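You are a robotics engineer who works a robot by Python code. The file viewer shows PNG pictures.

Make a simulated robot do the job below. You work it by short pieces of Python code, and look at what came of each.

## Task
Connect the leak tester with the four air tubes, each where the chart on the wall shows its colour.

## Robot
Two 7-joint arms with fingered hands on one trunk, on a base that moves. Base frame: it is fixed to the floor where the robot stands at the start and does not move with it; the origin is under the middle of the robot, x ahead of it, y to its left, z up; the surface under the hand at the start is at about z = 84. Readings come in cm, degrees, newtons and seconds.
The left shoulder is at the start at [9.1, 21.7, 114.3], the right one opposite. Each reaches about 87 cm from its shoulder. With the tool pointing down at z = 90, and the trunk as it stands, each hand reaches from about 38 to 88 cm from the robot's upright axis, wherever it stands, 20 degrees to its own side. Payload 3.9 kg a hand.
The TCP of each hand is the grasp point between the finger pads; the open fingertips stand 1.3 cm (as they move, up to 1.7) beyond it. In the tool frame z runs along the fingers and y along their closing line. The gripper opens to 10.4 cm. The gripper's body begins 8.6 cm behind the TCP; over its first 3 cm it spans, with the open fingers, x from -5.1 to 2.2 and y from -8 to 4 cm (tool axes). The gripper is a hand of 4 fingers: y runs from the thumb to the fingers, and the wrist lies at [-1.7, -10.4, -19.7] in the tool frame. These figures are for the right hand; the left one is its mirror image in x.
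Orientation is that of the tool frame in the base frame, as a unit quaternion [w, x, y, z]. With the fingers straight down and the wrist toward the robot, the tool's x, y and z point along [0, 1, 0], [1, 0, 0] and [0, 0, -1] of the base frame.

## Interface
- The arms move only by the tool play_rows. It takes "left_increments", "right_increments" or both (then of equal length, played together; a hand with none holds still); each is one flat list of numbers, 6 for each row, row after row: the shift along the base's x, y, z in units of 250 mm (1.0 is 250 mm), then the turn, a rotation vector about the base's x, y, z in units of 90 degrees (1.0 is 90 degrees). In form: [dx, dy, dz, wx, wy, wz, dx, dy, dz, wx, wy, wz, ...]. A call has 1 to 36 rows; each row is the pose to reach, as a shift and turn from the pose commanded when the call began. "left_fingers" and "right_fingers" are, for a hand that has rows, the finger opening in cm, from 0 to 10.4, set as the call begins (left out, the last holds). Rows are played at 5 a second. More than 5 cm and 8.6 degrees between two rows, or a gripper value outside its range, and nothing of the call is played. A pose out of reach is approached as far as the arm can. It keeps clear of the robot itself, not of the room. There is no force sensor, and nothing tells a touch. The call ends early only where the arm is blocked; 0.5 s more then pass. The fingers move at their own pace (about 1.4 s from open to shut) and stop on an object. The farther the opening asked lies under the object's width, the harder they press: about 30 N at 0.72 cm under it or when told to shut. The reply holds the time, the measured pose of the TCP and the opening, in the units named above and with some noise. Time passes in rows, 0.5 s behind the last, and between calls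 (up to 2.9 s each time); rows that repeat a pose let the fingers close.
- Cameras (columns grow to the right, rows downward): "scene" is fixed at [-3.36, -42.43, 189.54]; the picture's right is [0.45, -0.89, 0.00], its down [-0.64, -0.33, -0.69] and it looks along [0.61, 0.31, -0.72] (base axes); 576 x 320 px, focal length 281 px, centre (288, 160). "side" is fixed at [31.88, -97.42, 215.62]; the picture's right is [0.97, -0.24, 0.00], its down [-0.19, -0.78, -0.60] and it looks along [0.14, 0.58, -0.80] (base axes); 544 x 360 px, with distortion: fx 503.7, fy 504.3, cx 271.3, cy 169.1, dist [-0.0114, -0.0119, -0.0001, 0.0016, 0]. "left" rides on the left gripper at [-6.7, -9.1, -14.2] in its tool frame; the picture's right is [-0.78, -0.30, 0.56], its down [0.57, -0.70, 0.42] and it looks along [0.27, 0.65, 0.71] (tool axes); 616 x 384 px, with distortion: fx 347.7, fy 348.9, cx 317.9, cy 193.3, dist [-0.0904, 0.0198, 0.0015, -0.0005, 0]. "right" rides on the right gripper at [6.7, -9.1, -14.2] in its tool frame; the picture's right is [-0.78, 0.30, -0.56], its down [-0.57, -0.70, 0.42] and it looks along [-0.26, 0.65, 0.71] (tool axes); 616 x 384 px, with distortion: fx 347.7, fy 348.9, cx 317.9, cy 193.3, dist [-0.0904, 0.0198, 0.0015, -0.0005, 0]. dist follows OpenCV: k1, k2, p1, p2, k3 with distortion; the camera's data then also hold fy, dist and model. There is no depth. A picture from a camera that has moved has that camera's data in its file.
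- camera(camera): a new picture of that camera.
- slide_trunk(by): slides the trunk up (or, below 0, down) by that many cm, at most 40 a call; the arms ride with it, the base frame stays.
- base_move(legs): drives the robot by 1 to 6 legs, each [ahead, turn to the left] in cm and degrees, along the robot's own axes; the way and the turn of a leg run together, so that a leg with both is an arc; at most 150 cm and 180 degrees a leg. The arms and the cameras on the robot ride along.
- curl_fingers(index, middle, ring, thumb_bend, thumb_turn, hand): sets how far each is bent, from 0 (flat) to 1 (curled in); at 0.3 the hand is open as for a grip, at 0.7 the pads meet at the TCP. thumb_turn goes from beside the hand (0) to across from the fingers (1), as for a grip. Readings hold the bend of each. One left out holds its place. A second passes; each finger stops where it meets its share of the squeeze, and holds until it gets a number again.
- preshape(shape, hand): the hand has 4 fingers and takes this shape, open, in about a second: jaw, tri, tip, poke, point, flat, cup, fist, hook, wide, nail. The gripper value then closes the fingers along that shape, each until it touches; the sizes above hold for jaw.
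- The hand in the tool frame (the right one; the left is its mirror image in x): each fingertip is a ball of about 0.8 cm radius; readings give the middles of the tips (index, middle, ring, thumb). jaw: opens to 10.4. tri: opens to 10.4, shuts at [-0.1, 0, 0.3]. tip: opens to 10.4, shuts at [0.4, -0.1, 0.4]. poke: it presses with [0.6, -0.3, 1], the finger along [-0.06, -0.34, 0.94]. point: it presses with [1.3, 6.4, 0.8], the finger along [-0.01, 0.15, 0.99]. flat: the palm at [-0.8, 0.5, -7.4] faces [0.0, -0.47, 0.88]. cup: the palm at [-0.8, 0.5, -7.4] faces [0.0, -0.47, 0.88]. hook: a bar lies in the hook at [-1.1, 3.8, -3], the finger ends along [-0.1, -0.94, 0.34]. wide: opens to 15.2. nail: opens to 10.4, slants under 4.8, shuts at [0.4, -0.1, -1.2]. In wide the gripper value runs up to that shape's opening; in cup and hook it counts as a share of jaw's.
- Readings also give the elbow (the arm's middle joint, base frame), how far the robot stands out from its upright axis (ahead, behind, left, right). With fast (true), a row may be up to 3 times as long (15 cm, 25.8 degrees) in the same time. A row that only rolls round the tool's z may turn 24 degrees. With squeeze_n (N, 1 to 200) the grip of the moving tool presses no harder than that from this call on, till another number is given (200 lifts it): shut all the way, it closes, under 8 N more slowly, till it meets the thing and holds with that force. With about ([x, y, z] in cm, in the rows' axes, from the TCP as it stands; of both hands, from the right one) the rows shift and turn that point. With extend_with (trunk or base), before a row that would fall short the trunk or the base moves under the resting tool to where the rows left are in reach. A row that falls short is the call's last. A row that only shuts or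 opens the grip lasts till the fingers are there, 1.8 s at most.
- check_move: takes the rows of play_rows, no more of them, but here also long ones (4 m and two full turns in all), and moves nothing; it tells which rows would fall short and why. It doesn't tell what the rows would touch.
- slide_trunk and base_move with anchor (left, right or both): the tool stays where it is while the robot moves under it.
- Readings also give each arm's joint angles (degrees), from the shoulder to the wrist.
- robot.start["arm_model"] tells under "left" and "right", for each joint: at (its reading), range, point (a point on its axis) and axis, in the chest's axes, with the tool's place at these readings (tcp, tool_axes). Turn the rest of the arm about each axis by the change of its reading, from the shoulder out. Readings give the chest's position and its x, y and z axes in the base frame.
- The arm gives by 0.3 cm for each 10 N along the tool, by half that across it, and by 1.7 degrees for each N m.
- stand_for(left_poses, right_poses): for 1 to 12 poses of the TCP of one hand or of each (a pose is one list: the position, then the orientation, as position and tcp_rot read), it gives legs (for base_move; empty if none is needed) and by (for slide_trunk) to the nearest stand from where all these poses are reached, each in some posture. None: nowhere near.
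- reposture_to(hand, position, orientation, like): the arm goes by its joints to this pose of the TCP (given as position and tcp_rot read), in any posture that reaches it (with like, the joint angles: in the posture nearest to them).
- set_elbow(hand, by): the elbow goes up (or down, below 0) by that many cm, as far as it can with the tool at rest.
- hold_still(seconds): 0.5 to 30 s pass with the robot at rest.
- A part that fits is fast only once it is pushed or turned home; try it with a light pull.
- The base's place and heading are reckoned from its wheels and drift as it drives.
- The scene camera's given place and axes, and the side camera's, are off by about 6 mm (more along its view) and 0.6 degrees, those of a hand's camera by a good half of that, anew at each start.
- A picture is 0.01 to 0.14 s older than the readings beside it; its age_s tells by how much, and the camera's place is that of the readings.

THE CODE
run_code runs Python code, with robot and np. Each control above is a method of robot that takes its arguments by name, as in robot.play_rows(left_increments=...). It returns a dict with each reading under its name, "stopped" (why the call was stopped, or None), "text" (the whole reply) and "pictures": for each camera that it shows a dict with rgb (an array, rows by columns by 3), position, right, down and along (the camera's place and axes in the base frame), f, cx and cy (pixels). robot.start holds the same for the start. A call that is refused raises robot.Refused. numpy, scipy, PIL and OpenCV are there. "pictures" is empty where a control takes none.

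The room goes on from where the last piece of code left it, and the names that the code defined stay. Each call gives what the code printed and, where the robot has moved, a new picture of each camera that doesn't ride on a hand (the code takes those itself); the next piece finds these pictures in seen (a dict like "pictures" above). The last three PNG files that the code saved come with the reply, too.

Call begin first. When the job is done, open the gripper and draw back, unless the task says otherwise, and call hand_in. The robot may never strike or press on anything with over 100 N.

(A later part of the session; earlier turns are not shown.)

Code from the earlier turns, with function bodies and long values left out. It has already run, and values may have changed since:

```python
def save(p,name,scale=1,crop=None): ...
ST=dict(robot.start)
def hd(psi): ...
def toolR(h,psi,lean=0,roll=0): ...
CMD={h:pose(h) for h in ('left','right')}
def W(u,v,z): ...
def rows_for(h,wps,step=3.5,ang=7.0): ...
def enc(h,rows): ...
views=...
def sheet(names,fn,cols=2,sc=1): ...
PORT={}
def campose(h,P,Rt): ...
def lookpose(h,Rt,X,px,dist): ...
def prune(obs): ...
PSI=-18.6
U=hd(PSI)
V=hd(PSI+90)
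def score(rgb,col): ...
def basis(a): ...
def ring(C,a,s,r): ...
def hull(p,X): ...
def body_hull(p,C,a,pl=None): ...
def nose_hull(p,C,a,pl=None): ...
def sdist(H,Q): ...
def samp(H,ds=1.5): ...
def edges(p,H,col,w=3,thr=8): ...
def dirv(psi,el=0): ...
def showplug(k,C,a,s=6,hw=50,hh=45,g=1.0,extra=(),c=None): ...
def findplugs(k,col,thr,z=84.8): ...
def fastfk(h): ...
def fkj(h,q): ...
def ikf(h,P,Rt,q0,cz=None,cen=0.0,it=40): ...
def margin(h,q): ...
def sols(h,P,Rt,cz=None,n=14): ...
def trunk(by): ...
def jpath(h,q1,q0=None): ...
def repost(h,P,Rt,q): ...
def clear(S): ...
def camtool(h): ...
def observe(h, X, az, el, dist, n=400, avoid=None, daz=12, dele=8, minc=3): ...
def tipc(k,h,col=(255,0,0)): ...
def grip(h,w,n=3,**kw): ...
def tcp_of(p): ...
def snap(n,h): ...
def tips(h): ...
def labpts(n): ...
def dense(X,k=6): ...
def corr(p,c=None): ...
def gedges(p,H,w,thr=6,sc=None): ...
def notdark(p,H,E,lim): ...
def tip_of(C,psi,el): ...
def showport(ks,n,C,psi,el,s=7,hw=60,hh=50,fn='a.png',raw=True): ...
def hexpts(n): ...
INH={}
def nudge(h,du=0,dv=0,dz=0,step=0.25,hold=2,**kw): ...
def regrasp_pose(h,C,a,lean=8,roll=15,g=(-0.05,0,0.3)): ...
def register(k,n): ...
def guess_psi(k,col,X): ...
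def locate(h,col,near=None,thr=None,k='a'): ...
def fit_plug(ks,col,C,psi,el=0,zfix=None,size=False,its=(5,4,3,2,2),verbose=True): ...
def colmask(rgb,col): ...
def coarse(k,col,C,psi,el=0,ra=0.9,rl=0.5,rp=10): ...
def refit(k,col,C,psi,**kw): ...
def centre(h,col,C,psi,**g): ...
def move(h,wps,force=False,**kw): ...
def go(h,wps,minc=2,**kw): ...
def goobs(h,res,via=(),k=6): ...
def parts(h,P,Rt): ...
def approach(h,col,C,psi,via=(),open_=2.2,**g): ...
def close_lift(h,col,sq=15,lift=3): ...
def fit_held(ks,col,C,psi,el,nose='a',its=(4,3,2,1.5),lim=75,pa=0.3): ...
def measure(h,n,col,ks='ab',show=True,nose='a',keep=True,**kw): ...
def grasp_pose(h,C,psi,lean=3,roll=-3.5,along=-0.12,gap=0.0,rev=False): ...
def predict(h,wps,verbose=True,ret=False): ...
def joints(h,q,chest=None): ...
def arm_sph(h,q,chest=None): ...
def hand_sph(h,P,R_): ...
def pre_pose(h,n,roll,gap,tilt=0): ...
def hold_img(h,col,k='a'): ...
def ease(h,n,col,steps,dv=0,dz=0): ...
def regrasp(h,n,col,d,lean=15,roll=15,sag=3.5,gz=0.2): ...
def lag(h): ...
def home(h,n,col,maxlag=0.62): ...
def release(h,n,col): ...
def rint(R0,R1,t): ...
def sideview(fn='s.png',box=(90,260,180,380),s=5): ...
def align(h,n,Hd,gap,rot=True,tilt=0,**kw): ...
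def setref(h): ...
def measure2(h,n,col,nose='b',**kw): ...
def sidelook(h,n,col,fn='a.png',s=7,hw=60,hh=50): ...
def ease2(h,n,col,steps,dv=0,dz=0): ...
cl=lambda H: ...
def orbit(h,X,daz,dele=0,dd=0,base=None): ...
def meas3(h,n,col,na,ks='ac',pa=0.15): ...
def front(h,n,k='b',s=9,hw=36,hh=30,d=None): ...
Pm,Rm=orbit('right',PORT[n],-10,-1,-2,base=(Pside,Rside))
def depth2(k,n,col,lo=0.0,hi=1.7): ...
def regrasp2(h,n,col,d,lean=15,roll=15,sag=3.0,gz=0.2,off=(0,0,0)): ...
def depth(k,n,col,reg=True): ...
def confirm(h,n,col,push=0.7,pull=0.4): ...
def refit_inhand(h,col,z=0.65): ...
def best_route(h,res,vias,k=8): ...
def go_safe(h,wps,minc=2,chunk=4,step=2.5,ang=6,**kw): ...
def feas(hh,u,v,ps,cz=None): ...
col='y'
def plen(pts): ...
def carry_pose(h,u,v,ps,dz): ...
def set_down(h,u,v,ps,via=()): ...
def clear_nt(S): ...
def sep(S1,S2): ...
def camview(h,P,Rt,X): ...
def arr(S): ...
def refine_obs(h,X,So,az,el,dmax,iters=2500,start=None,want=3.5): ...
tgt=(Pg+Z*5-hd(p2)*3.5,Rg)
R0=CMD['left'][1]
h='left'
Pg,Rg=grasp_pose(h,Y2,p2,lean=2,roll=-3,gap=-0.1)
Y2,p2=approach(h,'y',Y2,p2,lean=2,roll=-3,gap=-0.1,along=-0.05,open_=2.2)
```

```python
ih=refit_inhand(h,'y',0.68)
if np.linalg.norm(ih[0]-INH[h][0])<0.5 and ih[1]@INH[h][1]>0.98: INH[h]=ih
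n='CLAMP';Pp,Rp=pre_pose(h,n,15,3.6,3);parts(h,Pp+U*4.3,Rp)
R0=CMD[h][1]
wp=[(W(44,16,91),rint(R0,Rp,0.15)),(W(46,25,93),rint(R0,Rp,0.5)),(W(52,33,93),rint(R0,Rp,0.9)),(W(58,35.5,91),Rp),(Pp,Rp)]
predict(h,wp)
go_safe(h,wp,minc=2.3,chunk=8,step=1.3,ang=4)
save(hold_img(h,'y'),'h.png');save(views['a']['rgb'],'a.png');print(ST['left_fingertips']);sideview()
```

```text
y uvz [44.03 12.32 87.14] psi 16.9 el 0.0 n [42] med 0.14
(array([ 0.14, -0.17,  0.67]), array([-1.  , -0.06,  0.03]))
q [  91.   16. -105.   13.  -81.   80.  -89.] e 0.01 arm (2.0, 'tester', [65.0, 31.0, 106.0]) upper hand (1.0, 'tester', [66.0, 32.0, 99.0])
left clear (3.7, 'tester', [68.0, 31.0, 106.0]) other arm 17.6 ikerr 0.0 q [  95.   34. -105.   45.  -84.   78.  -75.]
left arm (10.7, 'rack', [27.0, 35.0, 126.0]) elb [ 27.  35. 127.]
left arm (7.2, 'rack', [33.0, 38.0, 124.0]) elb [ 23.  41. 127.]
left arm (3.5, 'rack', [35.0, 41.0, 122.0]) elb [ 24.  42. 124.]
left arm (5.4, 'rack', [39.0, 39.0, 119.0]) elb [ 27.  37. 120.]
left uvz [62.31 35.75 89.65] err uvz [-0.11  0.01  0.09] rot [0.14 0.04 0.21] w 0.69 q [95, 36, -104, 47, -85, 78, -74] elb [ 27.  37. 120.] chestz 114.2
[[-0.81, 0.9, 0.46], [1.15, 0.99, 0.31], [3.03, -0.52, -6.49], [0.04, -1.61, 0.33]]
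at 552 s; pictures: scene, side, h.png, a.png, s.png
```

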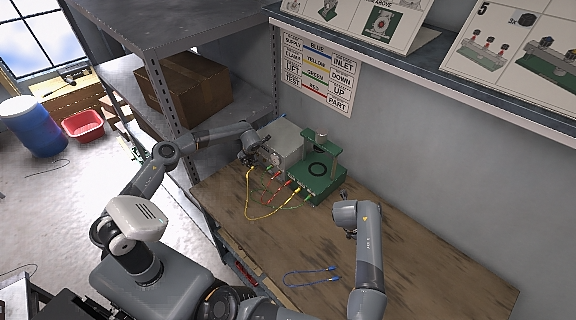

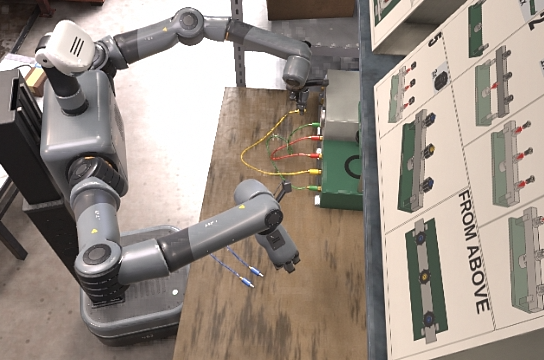

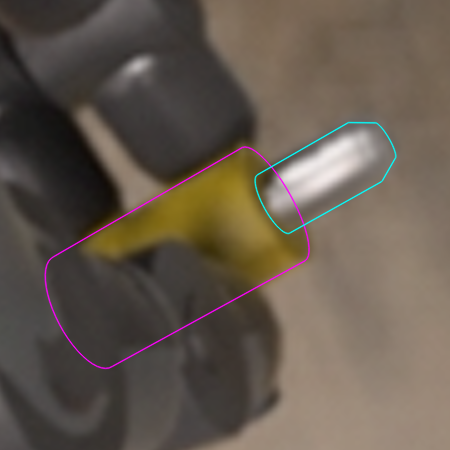

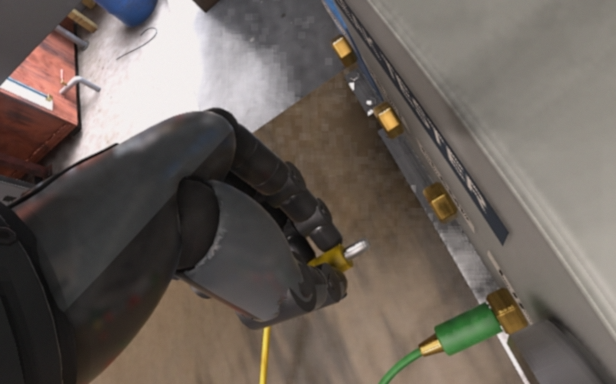

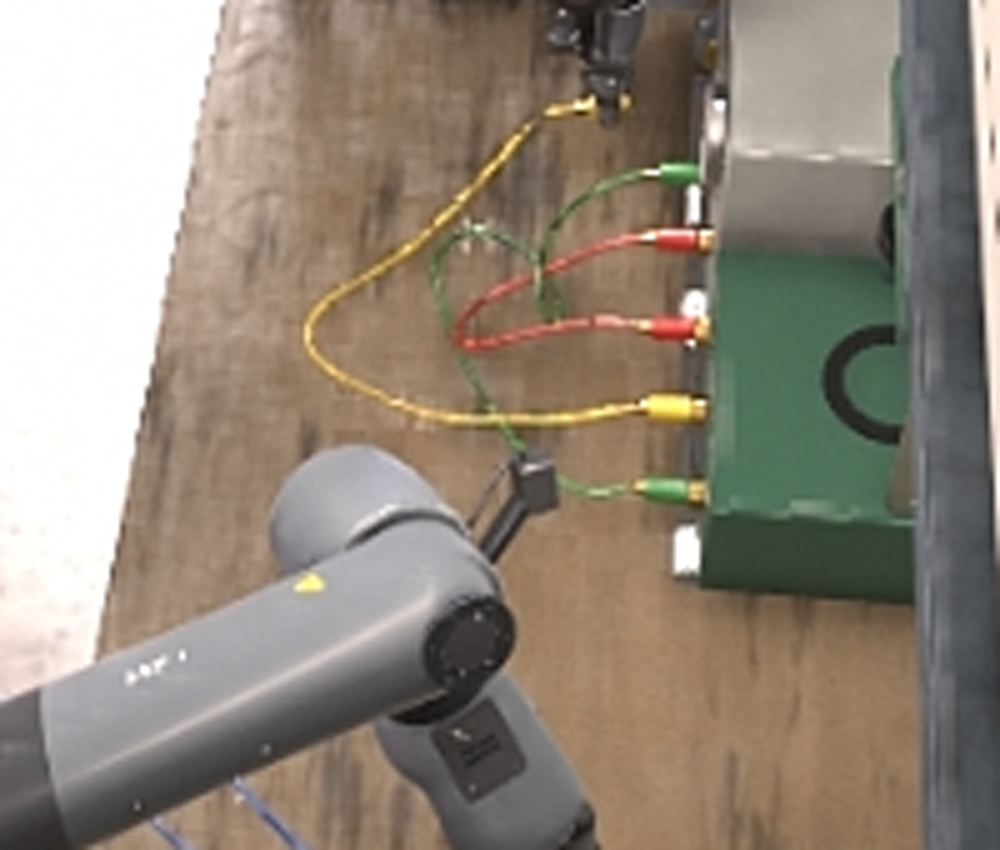

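```python
def chk(h,wps):
    rows=rows_for(h,wps,20,40);r=robot.check_move(**{h+'_increments':enc(h,rows)});return r['text']
for nn,roll,tilt in (('CLAMP',15,3),('CLAMP',15,5),('CLAMP',8,3),('INLET',10,3),('INLET',3,3),('SUPPLY',3,3),('SUPPLY',-5,3)):
    Pq,Rq=pre_pose(h,nn,roll,-0.85,tilt);q,e=ikf(h,Pq,Rq,ST['left_joint angles'],it=100)
    print(nn,roll,tilt,q.round(),'e %.2f'%e,clear(arm_sph(h,q)),clear(hand_sph(h,Pq,Rq)[4:]),chk(h,[(Pq,Rq)])[:260].replace('\n',' '))
print({k:ST[k] for k in ST if 'stand' in k or 'base' in k or 'chest' in k})
```

```text
CLAMP 15 3 [  91.   17. -103.   13.  -83.   80.  -89.] e 0.01 (1.9, 'tester', [65.0, 31.0, 106.0]) (0.9, 'tester', [66.0, 32.0, 99.0]) every row is in reach left fingertips at the last pose, as now bent (base frame): [[75.7, 13.1, 89.1], [73.9, 13.7, 88.9], [71.7, 14.6, 95.7], [74.3, 11.1, 89.7]]
CLAMP 15 5 [  92.   21. -103.   22.  -83.   78.  -84.] e 0.01 (2.2, 'tester', [64.0, 32.0, 106.0]) (1.2, 'tester', [66.0, 32.0, 99.0]) every row is in reach left fingertips at the last pose, as now bent (base frame): [[75.7, 13.1, 89.0], [73.9, 13.7, 88.8], [71.5, 14.7, 95.5], [74.3, 11.2, 89.6]]
CLAMP 8 3 [  93.   15. -106.   15.  -87.   81.  -85.] e 0.00 (1.6, 'tester', [65.0, 29.0, 106.0]) (0.5, 'gauge', [67.0, 31.0, 98.0]) every row is in reach left fingertips at the last pose, as now bent (base frame): [[75.7, 13.1, 89.2], [73.9, 13.7, 89.0], [71.4, 13.8, 95.8], [74.3, 11.1, 89.6]]
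INLET 10 3 [  89.   14. -111.    2.  -78.   79.  -96.] e 0.17 (1.8, 'tester', [65.0, 36.0, 106.0]) (0.8, 'tester', [67.0, 37.0, 98.0]) every row is in reach left fingertips at the last pose, as now bent (base frame): [[77.5, 18.5, 89.2], [75.7, 19.1, 89.0], [73.3, 19.4, 95.8], [76.1, 16.4, 89.6]]
INLET 3 3 [  90.   12. -107.    3.  -89.   79.  -92.] e 0.01 (1.2, 'tester', [65.0, 34.0, 105.0]) (0.8, 'tester', [67.0, 36.0, 98.0]) every row is in reach left fingertips at the last pose, as now bent (base frame): [[77.5, 18.5, 89.3], [75.7, 19.1, 89.1], [73.0, 18.6, 95.8], [76.1, 16.4, 89.5]]
SUPPLY 3 3 [  88.   16. -111.    2.  -85.   74.  -97.] e 0.75 (1.8, 'tester', [64.0, 40.0, 105.0]) (-2.2, 'rack', [63.0, 51.0, 96.0]) left hand would fall short: row 1 (row 1: joint 4 at its end (1 is at the shoulder); short by 1.1 cm and 1.0 degrees; another posture of the arm reaches the last pose; with extend_with the robot looks for a place from which the rows are in reach) left fingerti
SUPPLY -5 3 [  87.   13.  -68.    2. -136.   76.  -92.] e 5.93 (1.0, 'tester', [64.0, 37.0, 104.0]) (-2.2, 'rack', [63.0, 49.0, 97.0]) left hand would fall short: row 1 (row 1: joint 4 at its end (1 is at the shoulder); short by 0.6 cm and 1.0 degrees; another posture of the arm reaches the last pose; with extend_with the robot looks for a place from which the rows are in reach) left fingerti
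{'stands out': [75.9, 23.5, 35.3, 56.1], 'chest position': [0.13, 0.04, 114.2], 'chest axes': [[0.9998, -0.0182, -0.0004], [0.0182, 0.9998, 0.0003], [0.0004, -0.0003, 1.0]]}
at 552 s; pictures: scene, side
```

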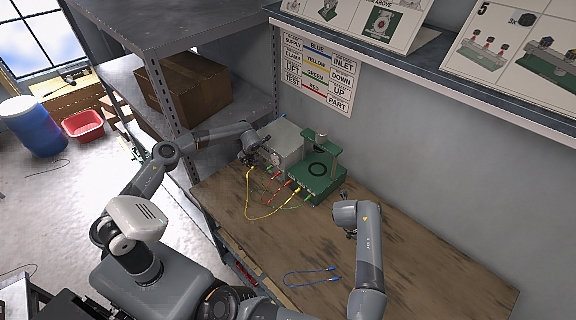

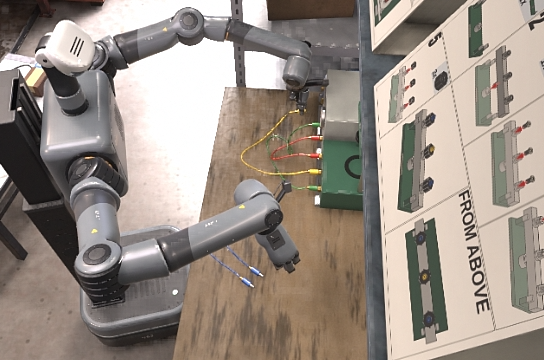

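```python
def future(h,n,roll,lean=15):
    Pp,Rp=pre_pose(h,n,roll,3.6,3);qd,_=ikf(h,Pp,Rp,ST[h+'_joint angles'],it=80)
    a_=dirv(PSI,3);Pr,Rr=regrasp_pose(h,PORT[n]+U*0.7-a_*2.675,a_,lean=lean,roll=roll,g=(0,0,0.2));qr,_=ikf(h,Pr,Rr,qd,it=80)
    return hand_sph(h,Pp,Rp)+arm_sph(h,qd)+hand_sph(h,Pr,Rr)+arm_sph(h,qr)
av=[(W(58,26,88),3),(W(55,20,86),4),(W(50,15,86),3),(W(64,24,89),2.5),(W(64,17,89),2.5),(W(64,30,89),2.5),(W(64,10,89),2.5),(W(57,33,88),2.5)]
Po,Ro=refine_obs('right',PORT[n]-U*1.0,future(h,n,15)+av,(-112,-100),(17,24),30,start=(Pm+V*5.6,Rm),iters=1500)
R0=CMD['right'][1];wp=[(W(56,2,100),rint(R0,Ro,0.5)),(Po,Ro)];predict('right',wp)
```

```text
cost 2.03 [54. 30. 94.] (6.1, np.float64(3.8), array([ 73., 297.]), -109, 20, 25, array([ 82.,  47., -98.,  89., -15.,  21., -23.]))
right clear (6.1, 'table', [51.0, 28.0, 92.0]) other arm 5.3 ikerr 0.0 q [ 82.  47. -98.  89. -16.  22. -22.]
at 552 s; pictures: none, as the robot has not moved
```

```python
wp=[(W(56,2,101),rint(R0,Ro,0.5)),(Po+W(0,-6,4),rint(R0,Ro,0.95)),(Po,Ro)];go('right',wp,hold=3)
Hd=measure(h,n,col,nose='ab',its=(5,4,3,2,1.5),pa=0.1,show=False);showport('ab',n,*Hd,s=6,hw=70,hh=58);sheet(['a','b'],'sheet.png')
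```

```text
right clear (6.1, 'table', [51.0, 28.0, 92.0]) other arm 5.3 ikerr 0.0 q [ 83.  47. -98.  89. -14.  21. -23.]
right uvz [54.23 30.01 94.23] err uvz [ 0.1  -0.1  -0.13] rot [-0.19  0.    0.18] w 2.51 q [81, 45, -96, 86, -19, 23, -20] elb [ 44. -21. 115.] chestz 114.36
reg a CLAMP graz 5 px [-0.36 -1.71] off uvz [-0.03 -0.08 -0.02] n [73] med 0.38
reg b CLAMP graz 22 px [-2.54  0.32] off uvz [-0.11  0.05  0.02] n [66, 84] med 0.27
held uvz [62.21 35.39 89.1 ] yaw 2.2 el 1.0 n [(25, 17), (35, 28)] med 0.21
TIP-PORT [-3.73  0.09  0.07] in tool [ 0.14 -0.19  0.7 ] [-1.   -0.02  0.05] tcp(cam)-cmd [-0.12  0.09  0.2 ]
at 557 s; pictures: scene, side, a.png, sheet.png
```

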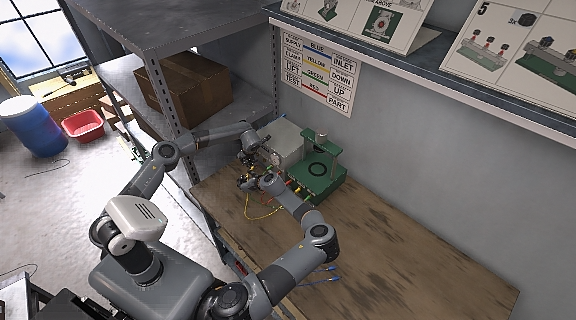

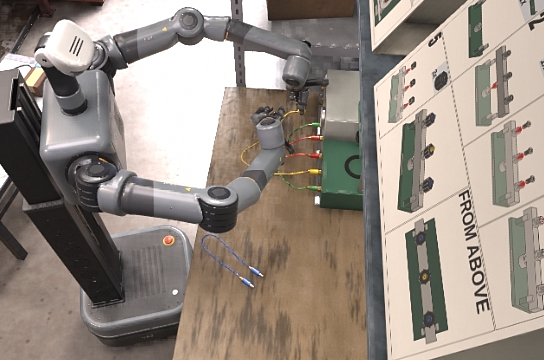

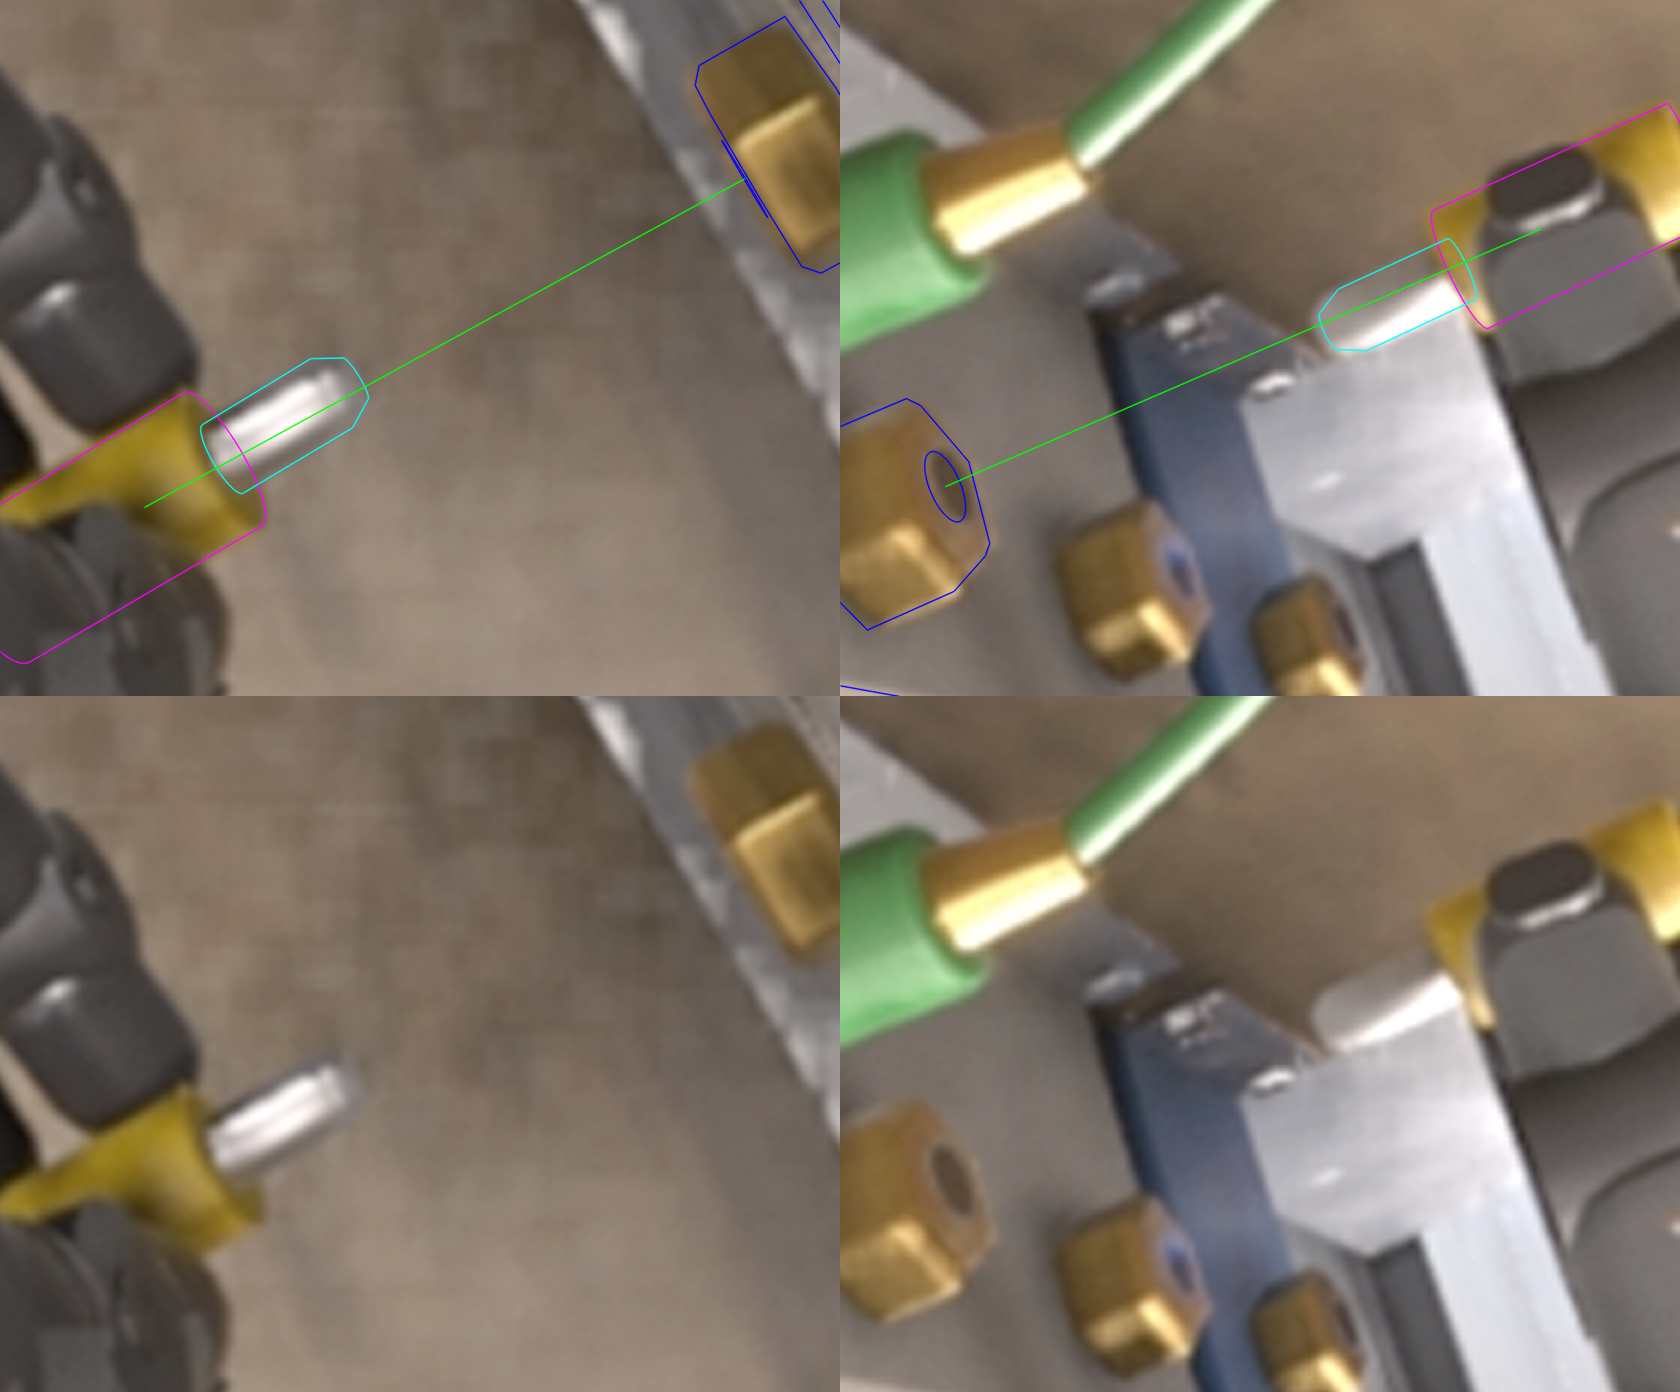

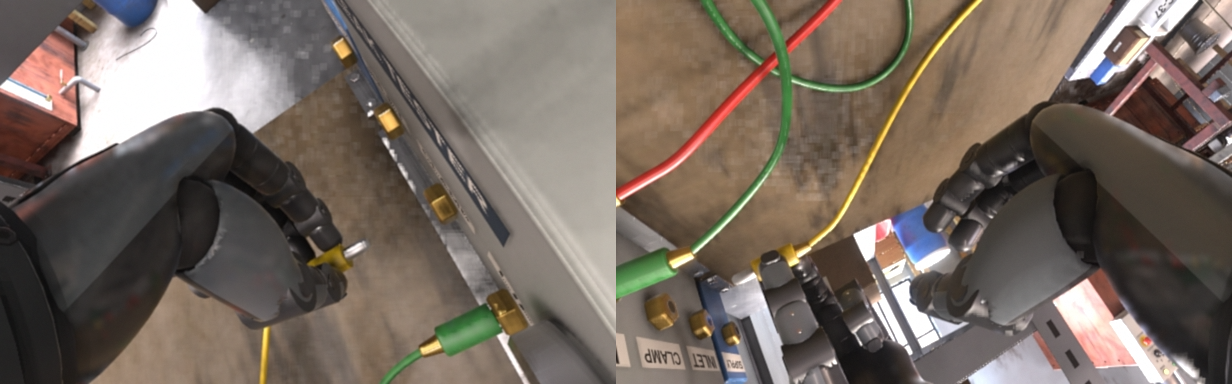

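```python
align(h,n,Hd,2.3,tilt=3);parts(h,CMD[h][0]+U*3.1,CMD[h][1])
Hd=measure(h,n,col,nose='ab',its=(4,3,2,1.5),pa=0.1)
```

```text
left uvz [63.77 35.79 89.54] err uvz [-0.08  0.04  0.14] rot [0.56 0.07 0.14] w 0.67 q [95, 35, -104, 45, -86, 76, -76] elb [ 28.  37. 120.] chestz 114.36
q [  92.   21. -102.   21.  -84.   77.  -87.] e 0.01 arm (2.2, 'tester', [64.0, 32.0, 106.0]) upper hand (1.2, 'tester', [66.0, 41.0, 96.0])
reg a CLAMP graz 2 px [ 0.93 -0.58] off uvz [-0.06 -0.    0.  ] n [75] med 0.32
reg b CLAMP graz 22 px [-2.13  0.49] off uvz [-0.1   0.04  0.01] n [67, 92] med 0.26
held uvz [63.67 35.4  88.9 ] yaw 0.4 el 3.0 n [(25, 25), (34, 10)] med 0.18
TIP-PORT [-2.27  0.02 -0.04] in tool [ 0.11 -0.23  0.64] [-1.   -0.01  0.05] tcp(cam)-cmd [-0.08  0.04  0.07]
at 558 s; pictures: scene, side, a.png
```

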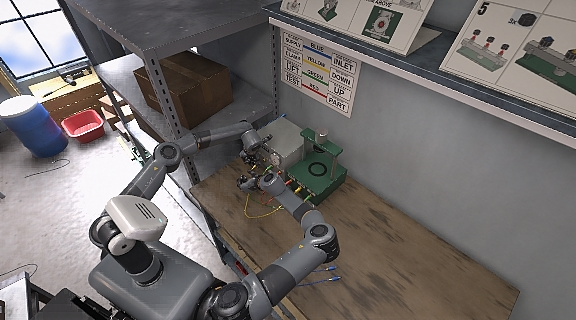

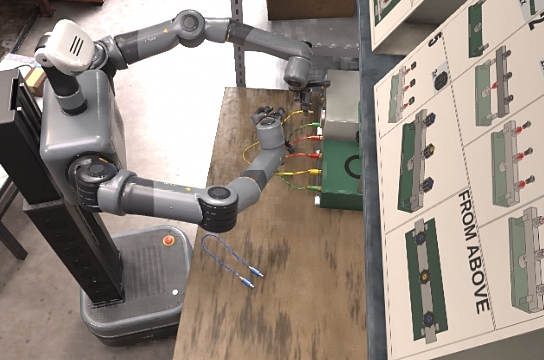

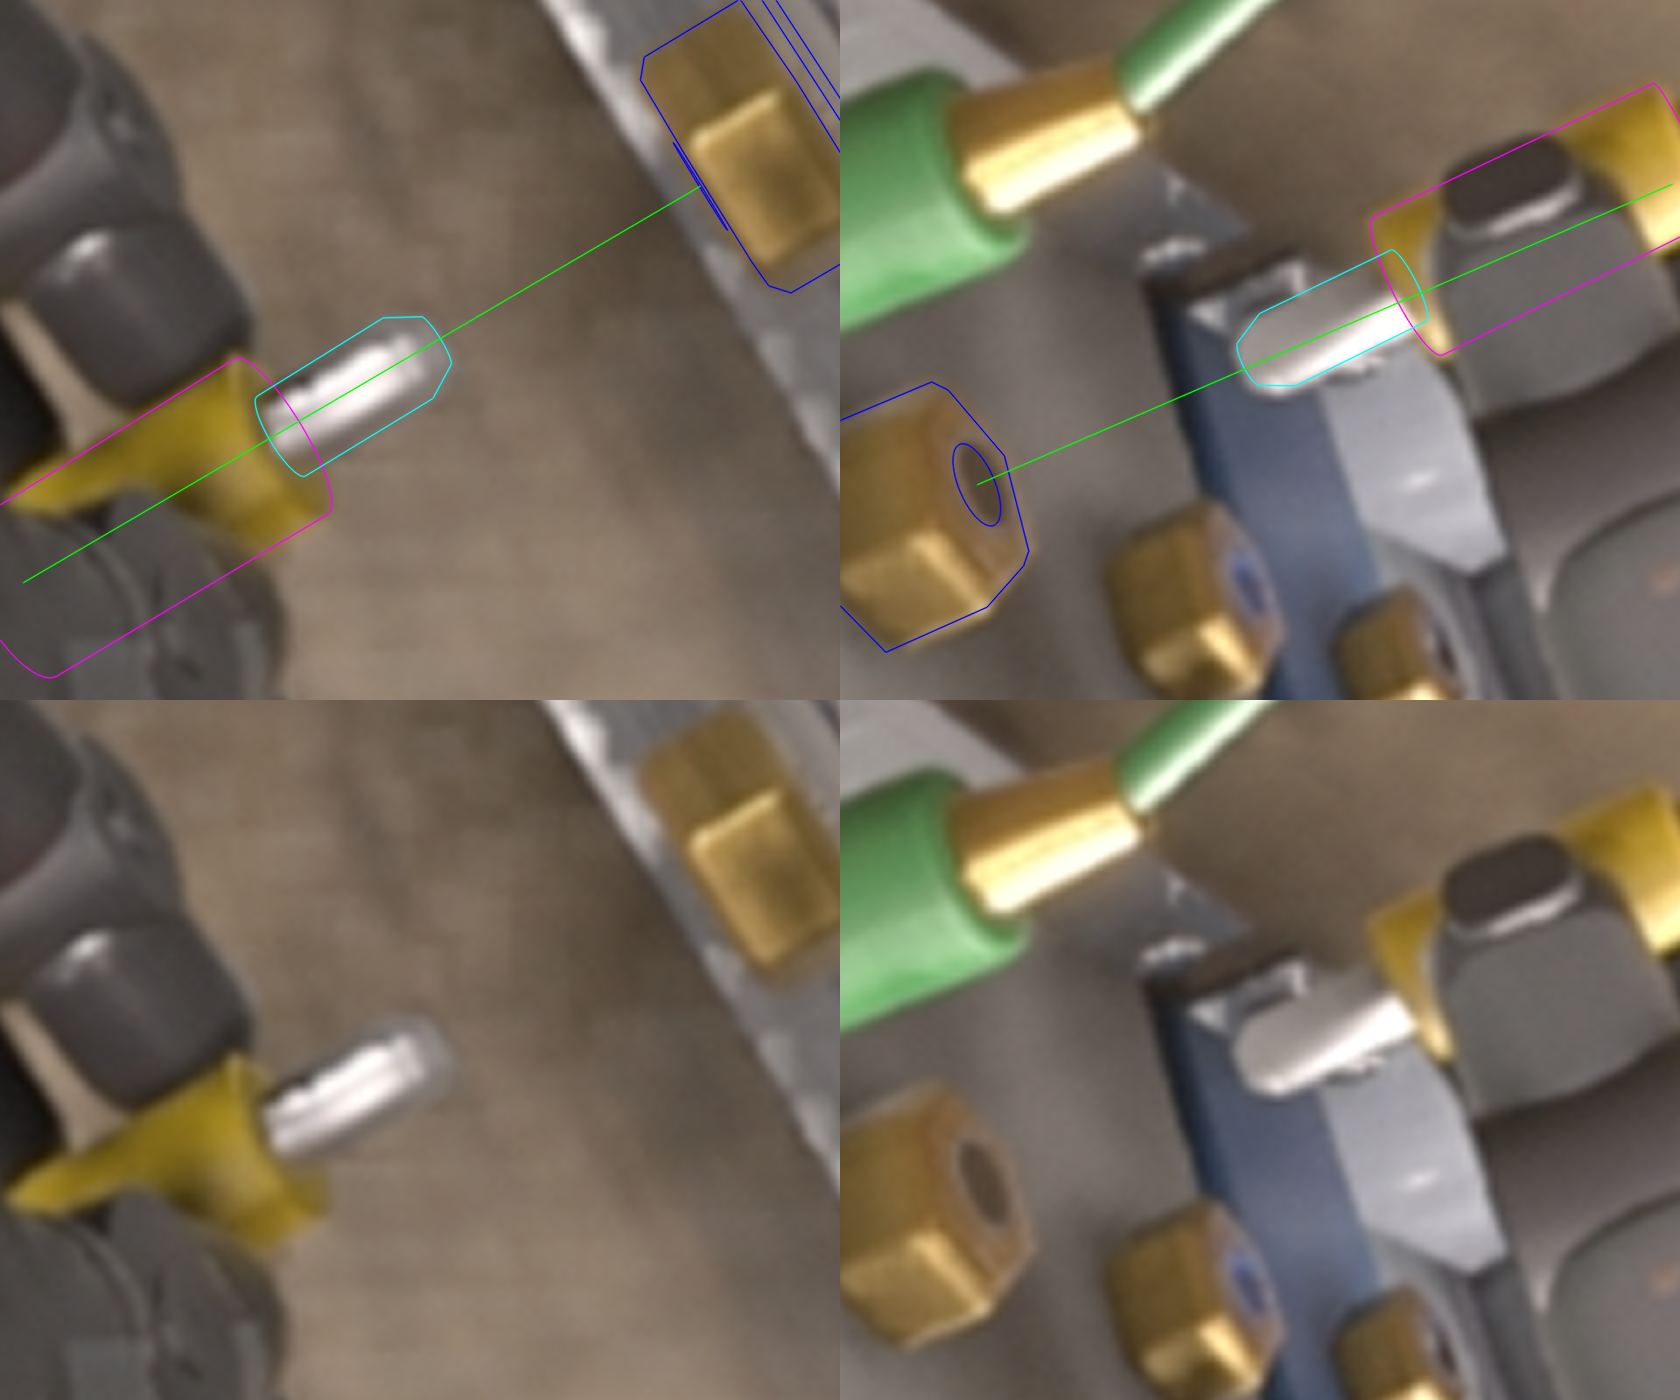

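```python
out=[]
nudge(h,1.75,0.0,0.01,step=0.4,hold=3);out.append(front(h,n,d=-0.5,hw=40,s=8))
nudge(h,0.55,step=0.15,hold=2);out.append(front(h,n,d=0.05,hw=40,s=8));print(ST[h+'_fingertips'])
nudge(h,0.3,step=0.15,hold=2);out.append(front(h,n,d=0.3,hw=40,s=8));print(ST[h+'_fingertips'],lag(h));depth2('b',n,col,-0.3,1)
save(np.hstack(out),'a.png')
```

```text
left uvz [65.41 35.83 89.33] err uvz [-0.19  0.09 -0.08] rot [0.45 0.05 0.14] w 0.67 q [93, 30, -104, 36, -85, 76, -80] elb [ 29.  35. 118.] chestz 114.36
reg b CLAMP graz 22 px [-2.38  0.68] off uvz [-0.11  0.04  0.  ] n [69, 90] med 0.29
left uvz [66.05 35.95 89.41] err uvz [-0.09  0.2   0.  ] rot [0.45 0.05 0.14] w 0.67 q [93, 28, -103, 32, -85, 76, -81] elb [ 29.  35. 118.] chestz 114.36
reg b CLAMP graz 22 px [-2.02  0.5 ] off uvz [-0.1   0.04  0.01] n [67, 90] med 0.25
[[-0.81, 0.9, 0.46], [1.15, 1.12, 0.29], [3.08, -0.35, -6.55], [-0.05, -1.44, 0.35]]
left uvz [66.26 35.99 89.29] err uvz [-0.19  0.25 -0.12] rot [0.45 0.05 0.14] w 0.68 q [93, 27, -103, 30, -85, 76, -82] elb [ 29.  34. 118.] chestz 114.36
reg b CLAMP graz 23 px [-2.06  0.5 ] off uvz [-0.1   0.04  0.01] n [70, 89] med 0.26
[[-0.81, 0.9, 0.46], [1.15, 1.12, 0.29], [3.08, -0.35, -6.55], [0.07, -1.37, 0.27]] -0.16040192097131037
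DEPTH front 0.22 (22) rear 0.28 (30) both 0.26
at 562 s; pictures: scene, side, a.png
```

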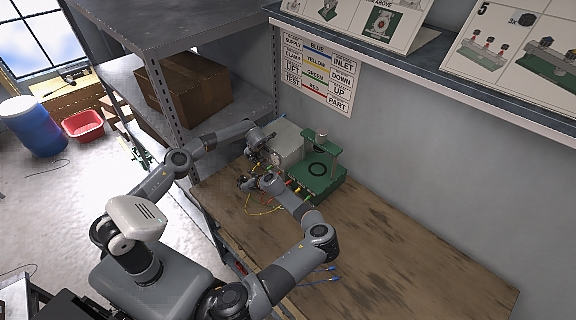

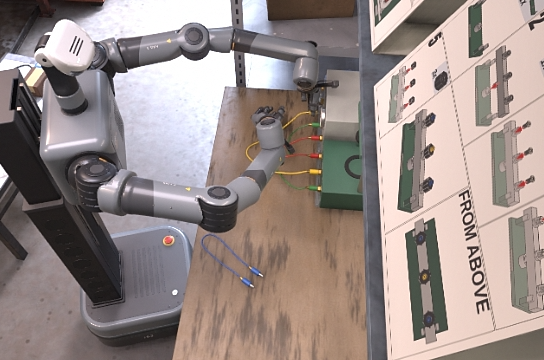

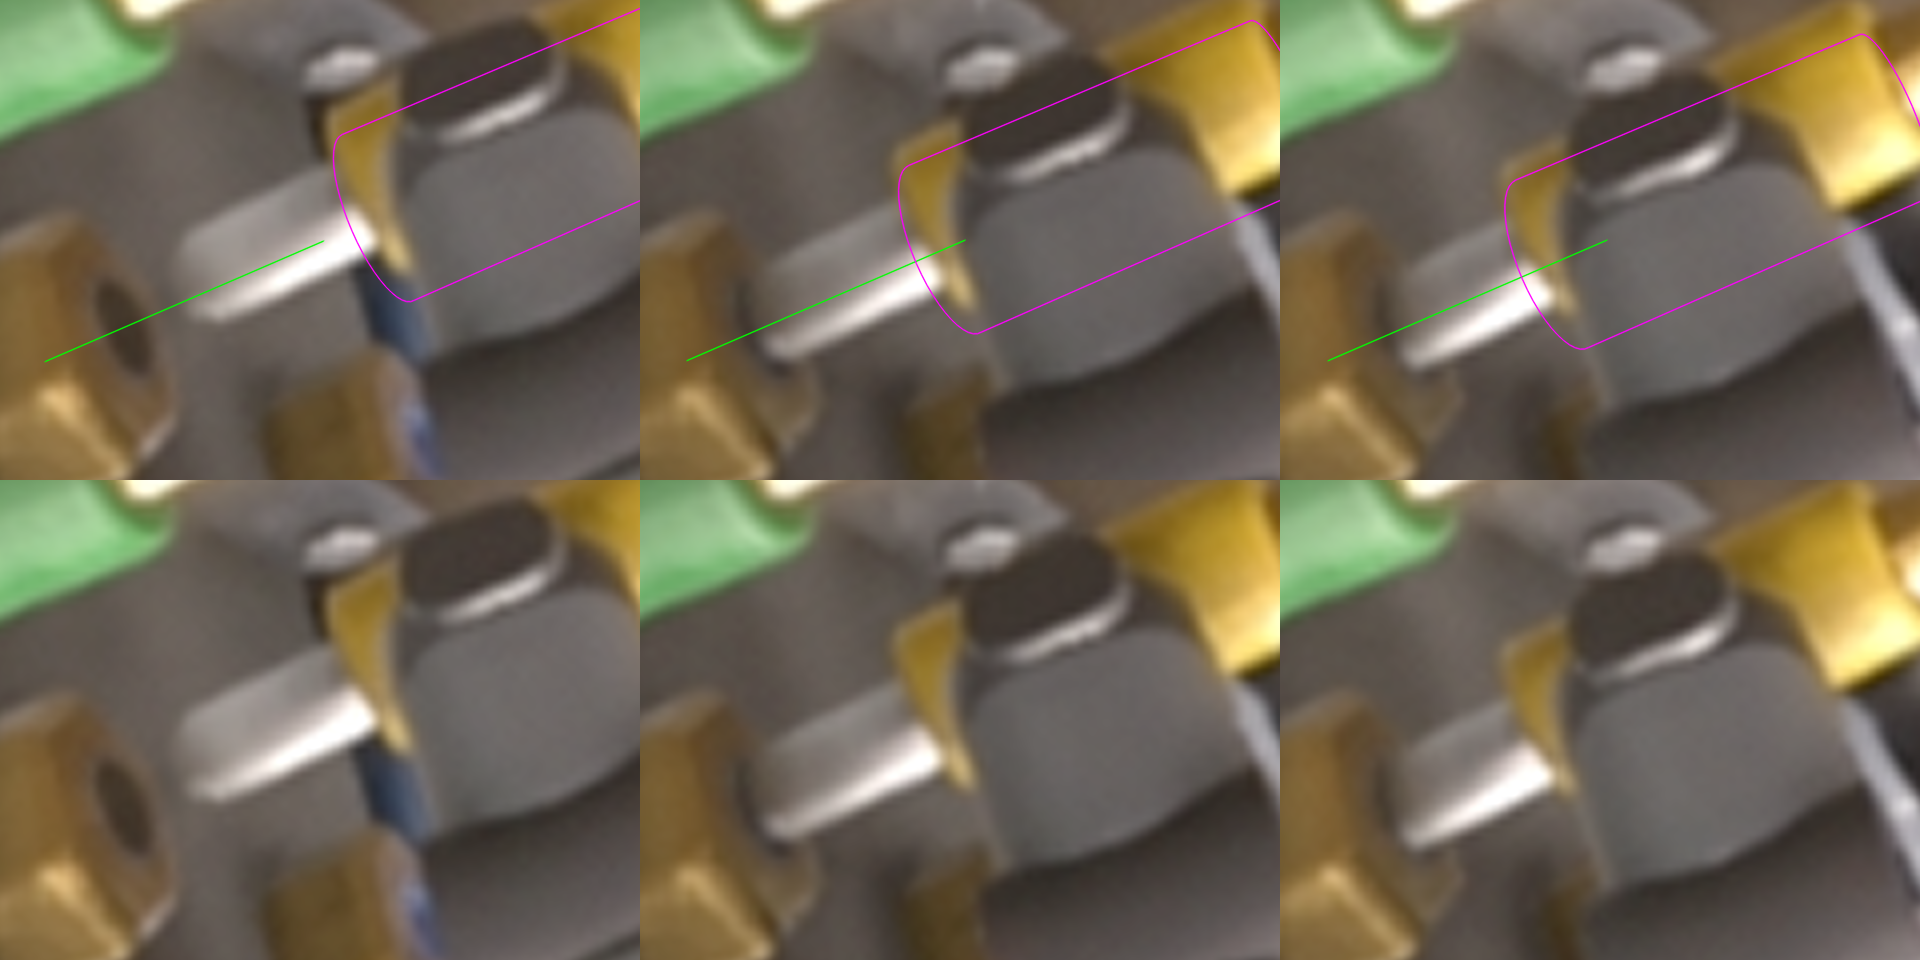

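```python
out=[]
for i,du in enumerate((0.2,0.2,0.18)):
    nudge(h,du,-0.04*(i==0),0.1*(i==0),step=0.12,hold=2);v=front(h,n,d=0.45+0.15*i,hw=40,s=8);d=depth2('b',n,col,-0.3,1.1);out.append(v);print(ST[h+'_fingertips'],lag(h))
    if d>0.68: break
save(np.hstack(out),'a.png')
```

```text
left uvz [66.46 35.77 89.49] err uvz [-0.18  0.06 -0.02] rot [0.42 0.18 0.23] w 0.68 q [93, 26, -103, 29, -84, 77, -83] elb [ 29.  33. 118.] chestz 114.36
reg b CLAMP graz 22 px [-3.33  0.8 ] off uvz [-0.15  0.06  0.01] n [66, 85] med 0.22
DEPTH front 0.34 (26) rear 0.44 (35) both 0.38
[[-0.81, 0.9, 0.46], [1.15, 1.12, 0.29], [3.08, -0.35, -6.55], [0.07, -1.37, 0.27]] -0.23689126543564787
left uvz [66.62 35.82 89.58] err uvz [-0.22  0.12  0.07] rot [0.42 0.18 0.23] w 0.68 q [92, 26, -103, 28, -84, 77, -83] elb [ 29.  33. 117.] chestz 114.41
reg b CLAMP graz 22 px [-3.15  0.87] off uvz [-0.15  0.06  0.01] n [56, 88] med 0.21
DEPTH front 0.44 (24) rear 0.50 (31) both 0.46
[[-0.81, 0.9, 0.46], [1.15, 1.12, 0.29], [3.08, -0.35, -6.55], [0.07, -1.37, 0.27]] -0.2548932543808158
left uvz [66.65 35.74 89.4 ] err uvz [-0.37  0.03 -0.11] rot [0.42 0.18 0.23] w 0.67 q [92, 25, -103, 26, -84, 77, -84] elb [ 29.  33. 117.] chestz 114.41
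reg b CLAMP graz 22 px [-3.28  0.7 ] off uvz [-0.15  0.06  0.02] n [58, 86] med 0.21
DEPTH front 0.68 (21) rear 0.76 (31) both 0.72
[[-0.81, 0.9, 0.46], [1.15, 1.12, 0.29], [3.08, -0.35, -6.55], [0.0, -1.47, 0.36]] -0.32302437137983375
at 565 s; pictures: scene, side, a.png
```

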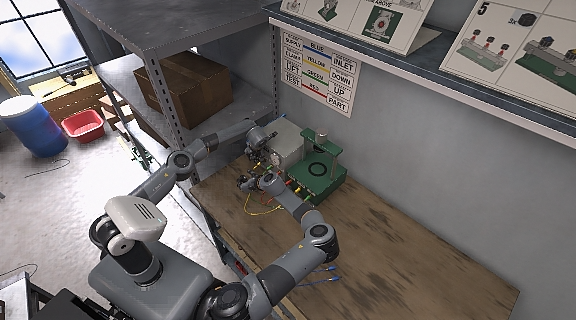

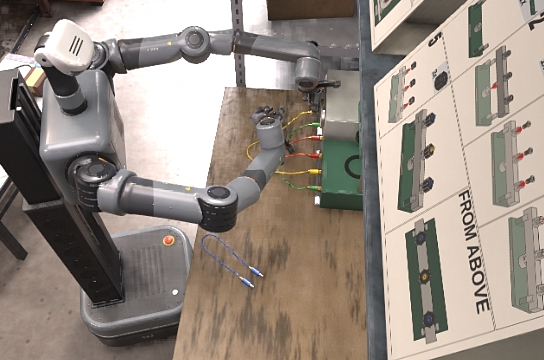

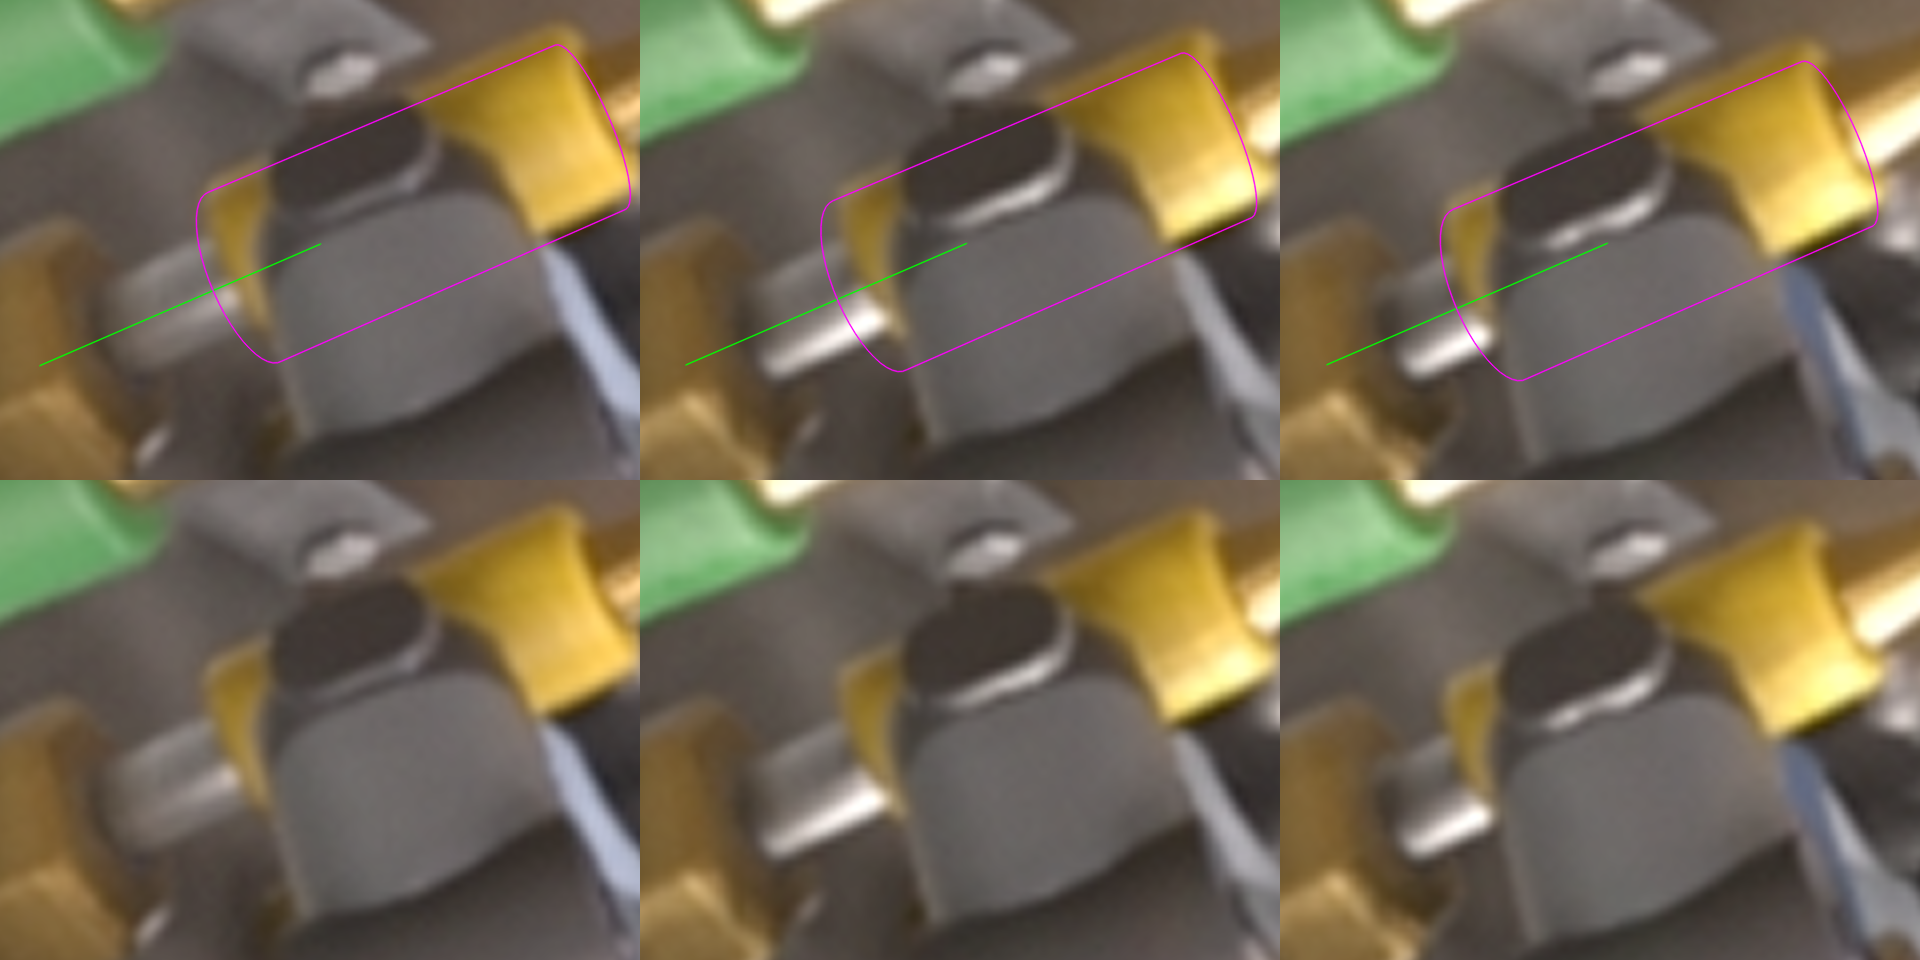

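```python
regrasp2(h,n,col,0.7,lean=15,roll=14,off=(-0.1,0.08,0))
```

```text
q [  94.   32. -105.   44.  -89.   65.  -67.] e 0.00 arm (3.5, 'gauge', [62.0, 31.0, 104.0]) upper hand (2.1, 'gauge', [65.0, 32.0, 98.0])
left clear (1.2, 'tester', [67.0, 40.0, 91.0]) other arm 3.9 ikerr 0.01 q [  95.   34. -105.   48.  -90.   65.  -65.]
left uvz [66.86 35.7  89.56] err uvz [-0.06 -0.    0.05] rot [0.34 0.03 0.13] w 2.2 q [92, 25, -103, 26, -84, 77, -84] elb [ 30.  33. 117.] chestz 114.35
[[-0.78, 1.97, 0.41], [1.1, 1.99, 0.41], [2.99, -0.66, -5.54], [0.04, -2.0, 0.28]] [0.61, 0.61, 0.95, 0.61, 1.0]
left clear (1.3, 'tester', [67.0, 40.0, 91.0]) other arm 3.8 ikerr 0.01 q [  95.   34. -105.   48.  -90.   65.  -65.]
left uvz [66.58 35.36 89.06] err uvz [-0.1  -0.   -0.06] rot [-0.08  0.19  0.07] w 2.2 q [95, 36, -105, 50, -90, 66, -64] elb [ 27.  38. 120.] chestz 114.35
reg b CLAMP graz 22 px [-0.46  1.46] off uvz [-0.05 -0.01 -0.07] n [66, 92] med 0.24
DEPTH front 0.16 (0) rear 0.88 (21) both 0.88
at 569 s; pictures: scene, side, a.png, h.png
```

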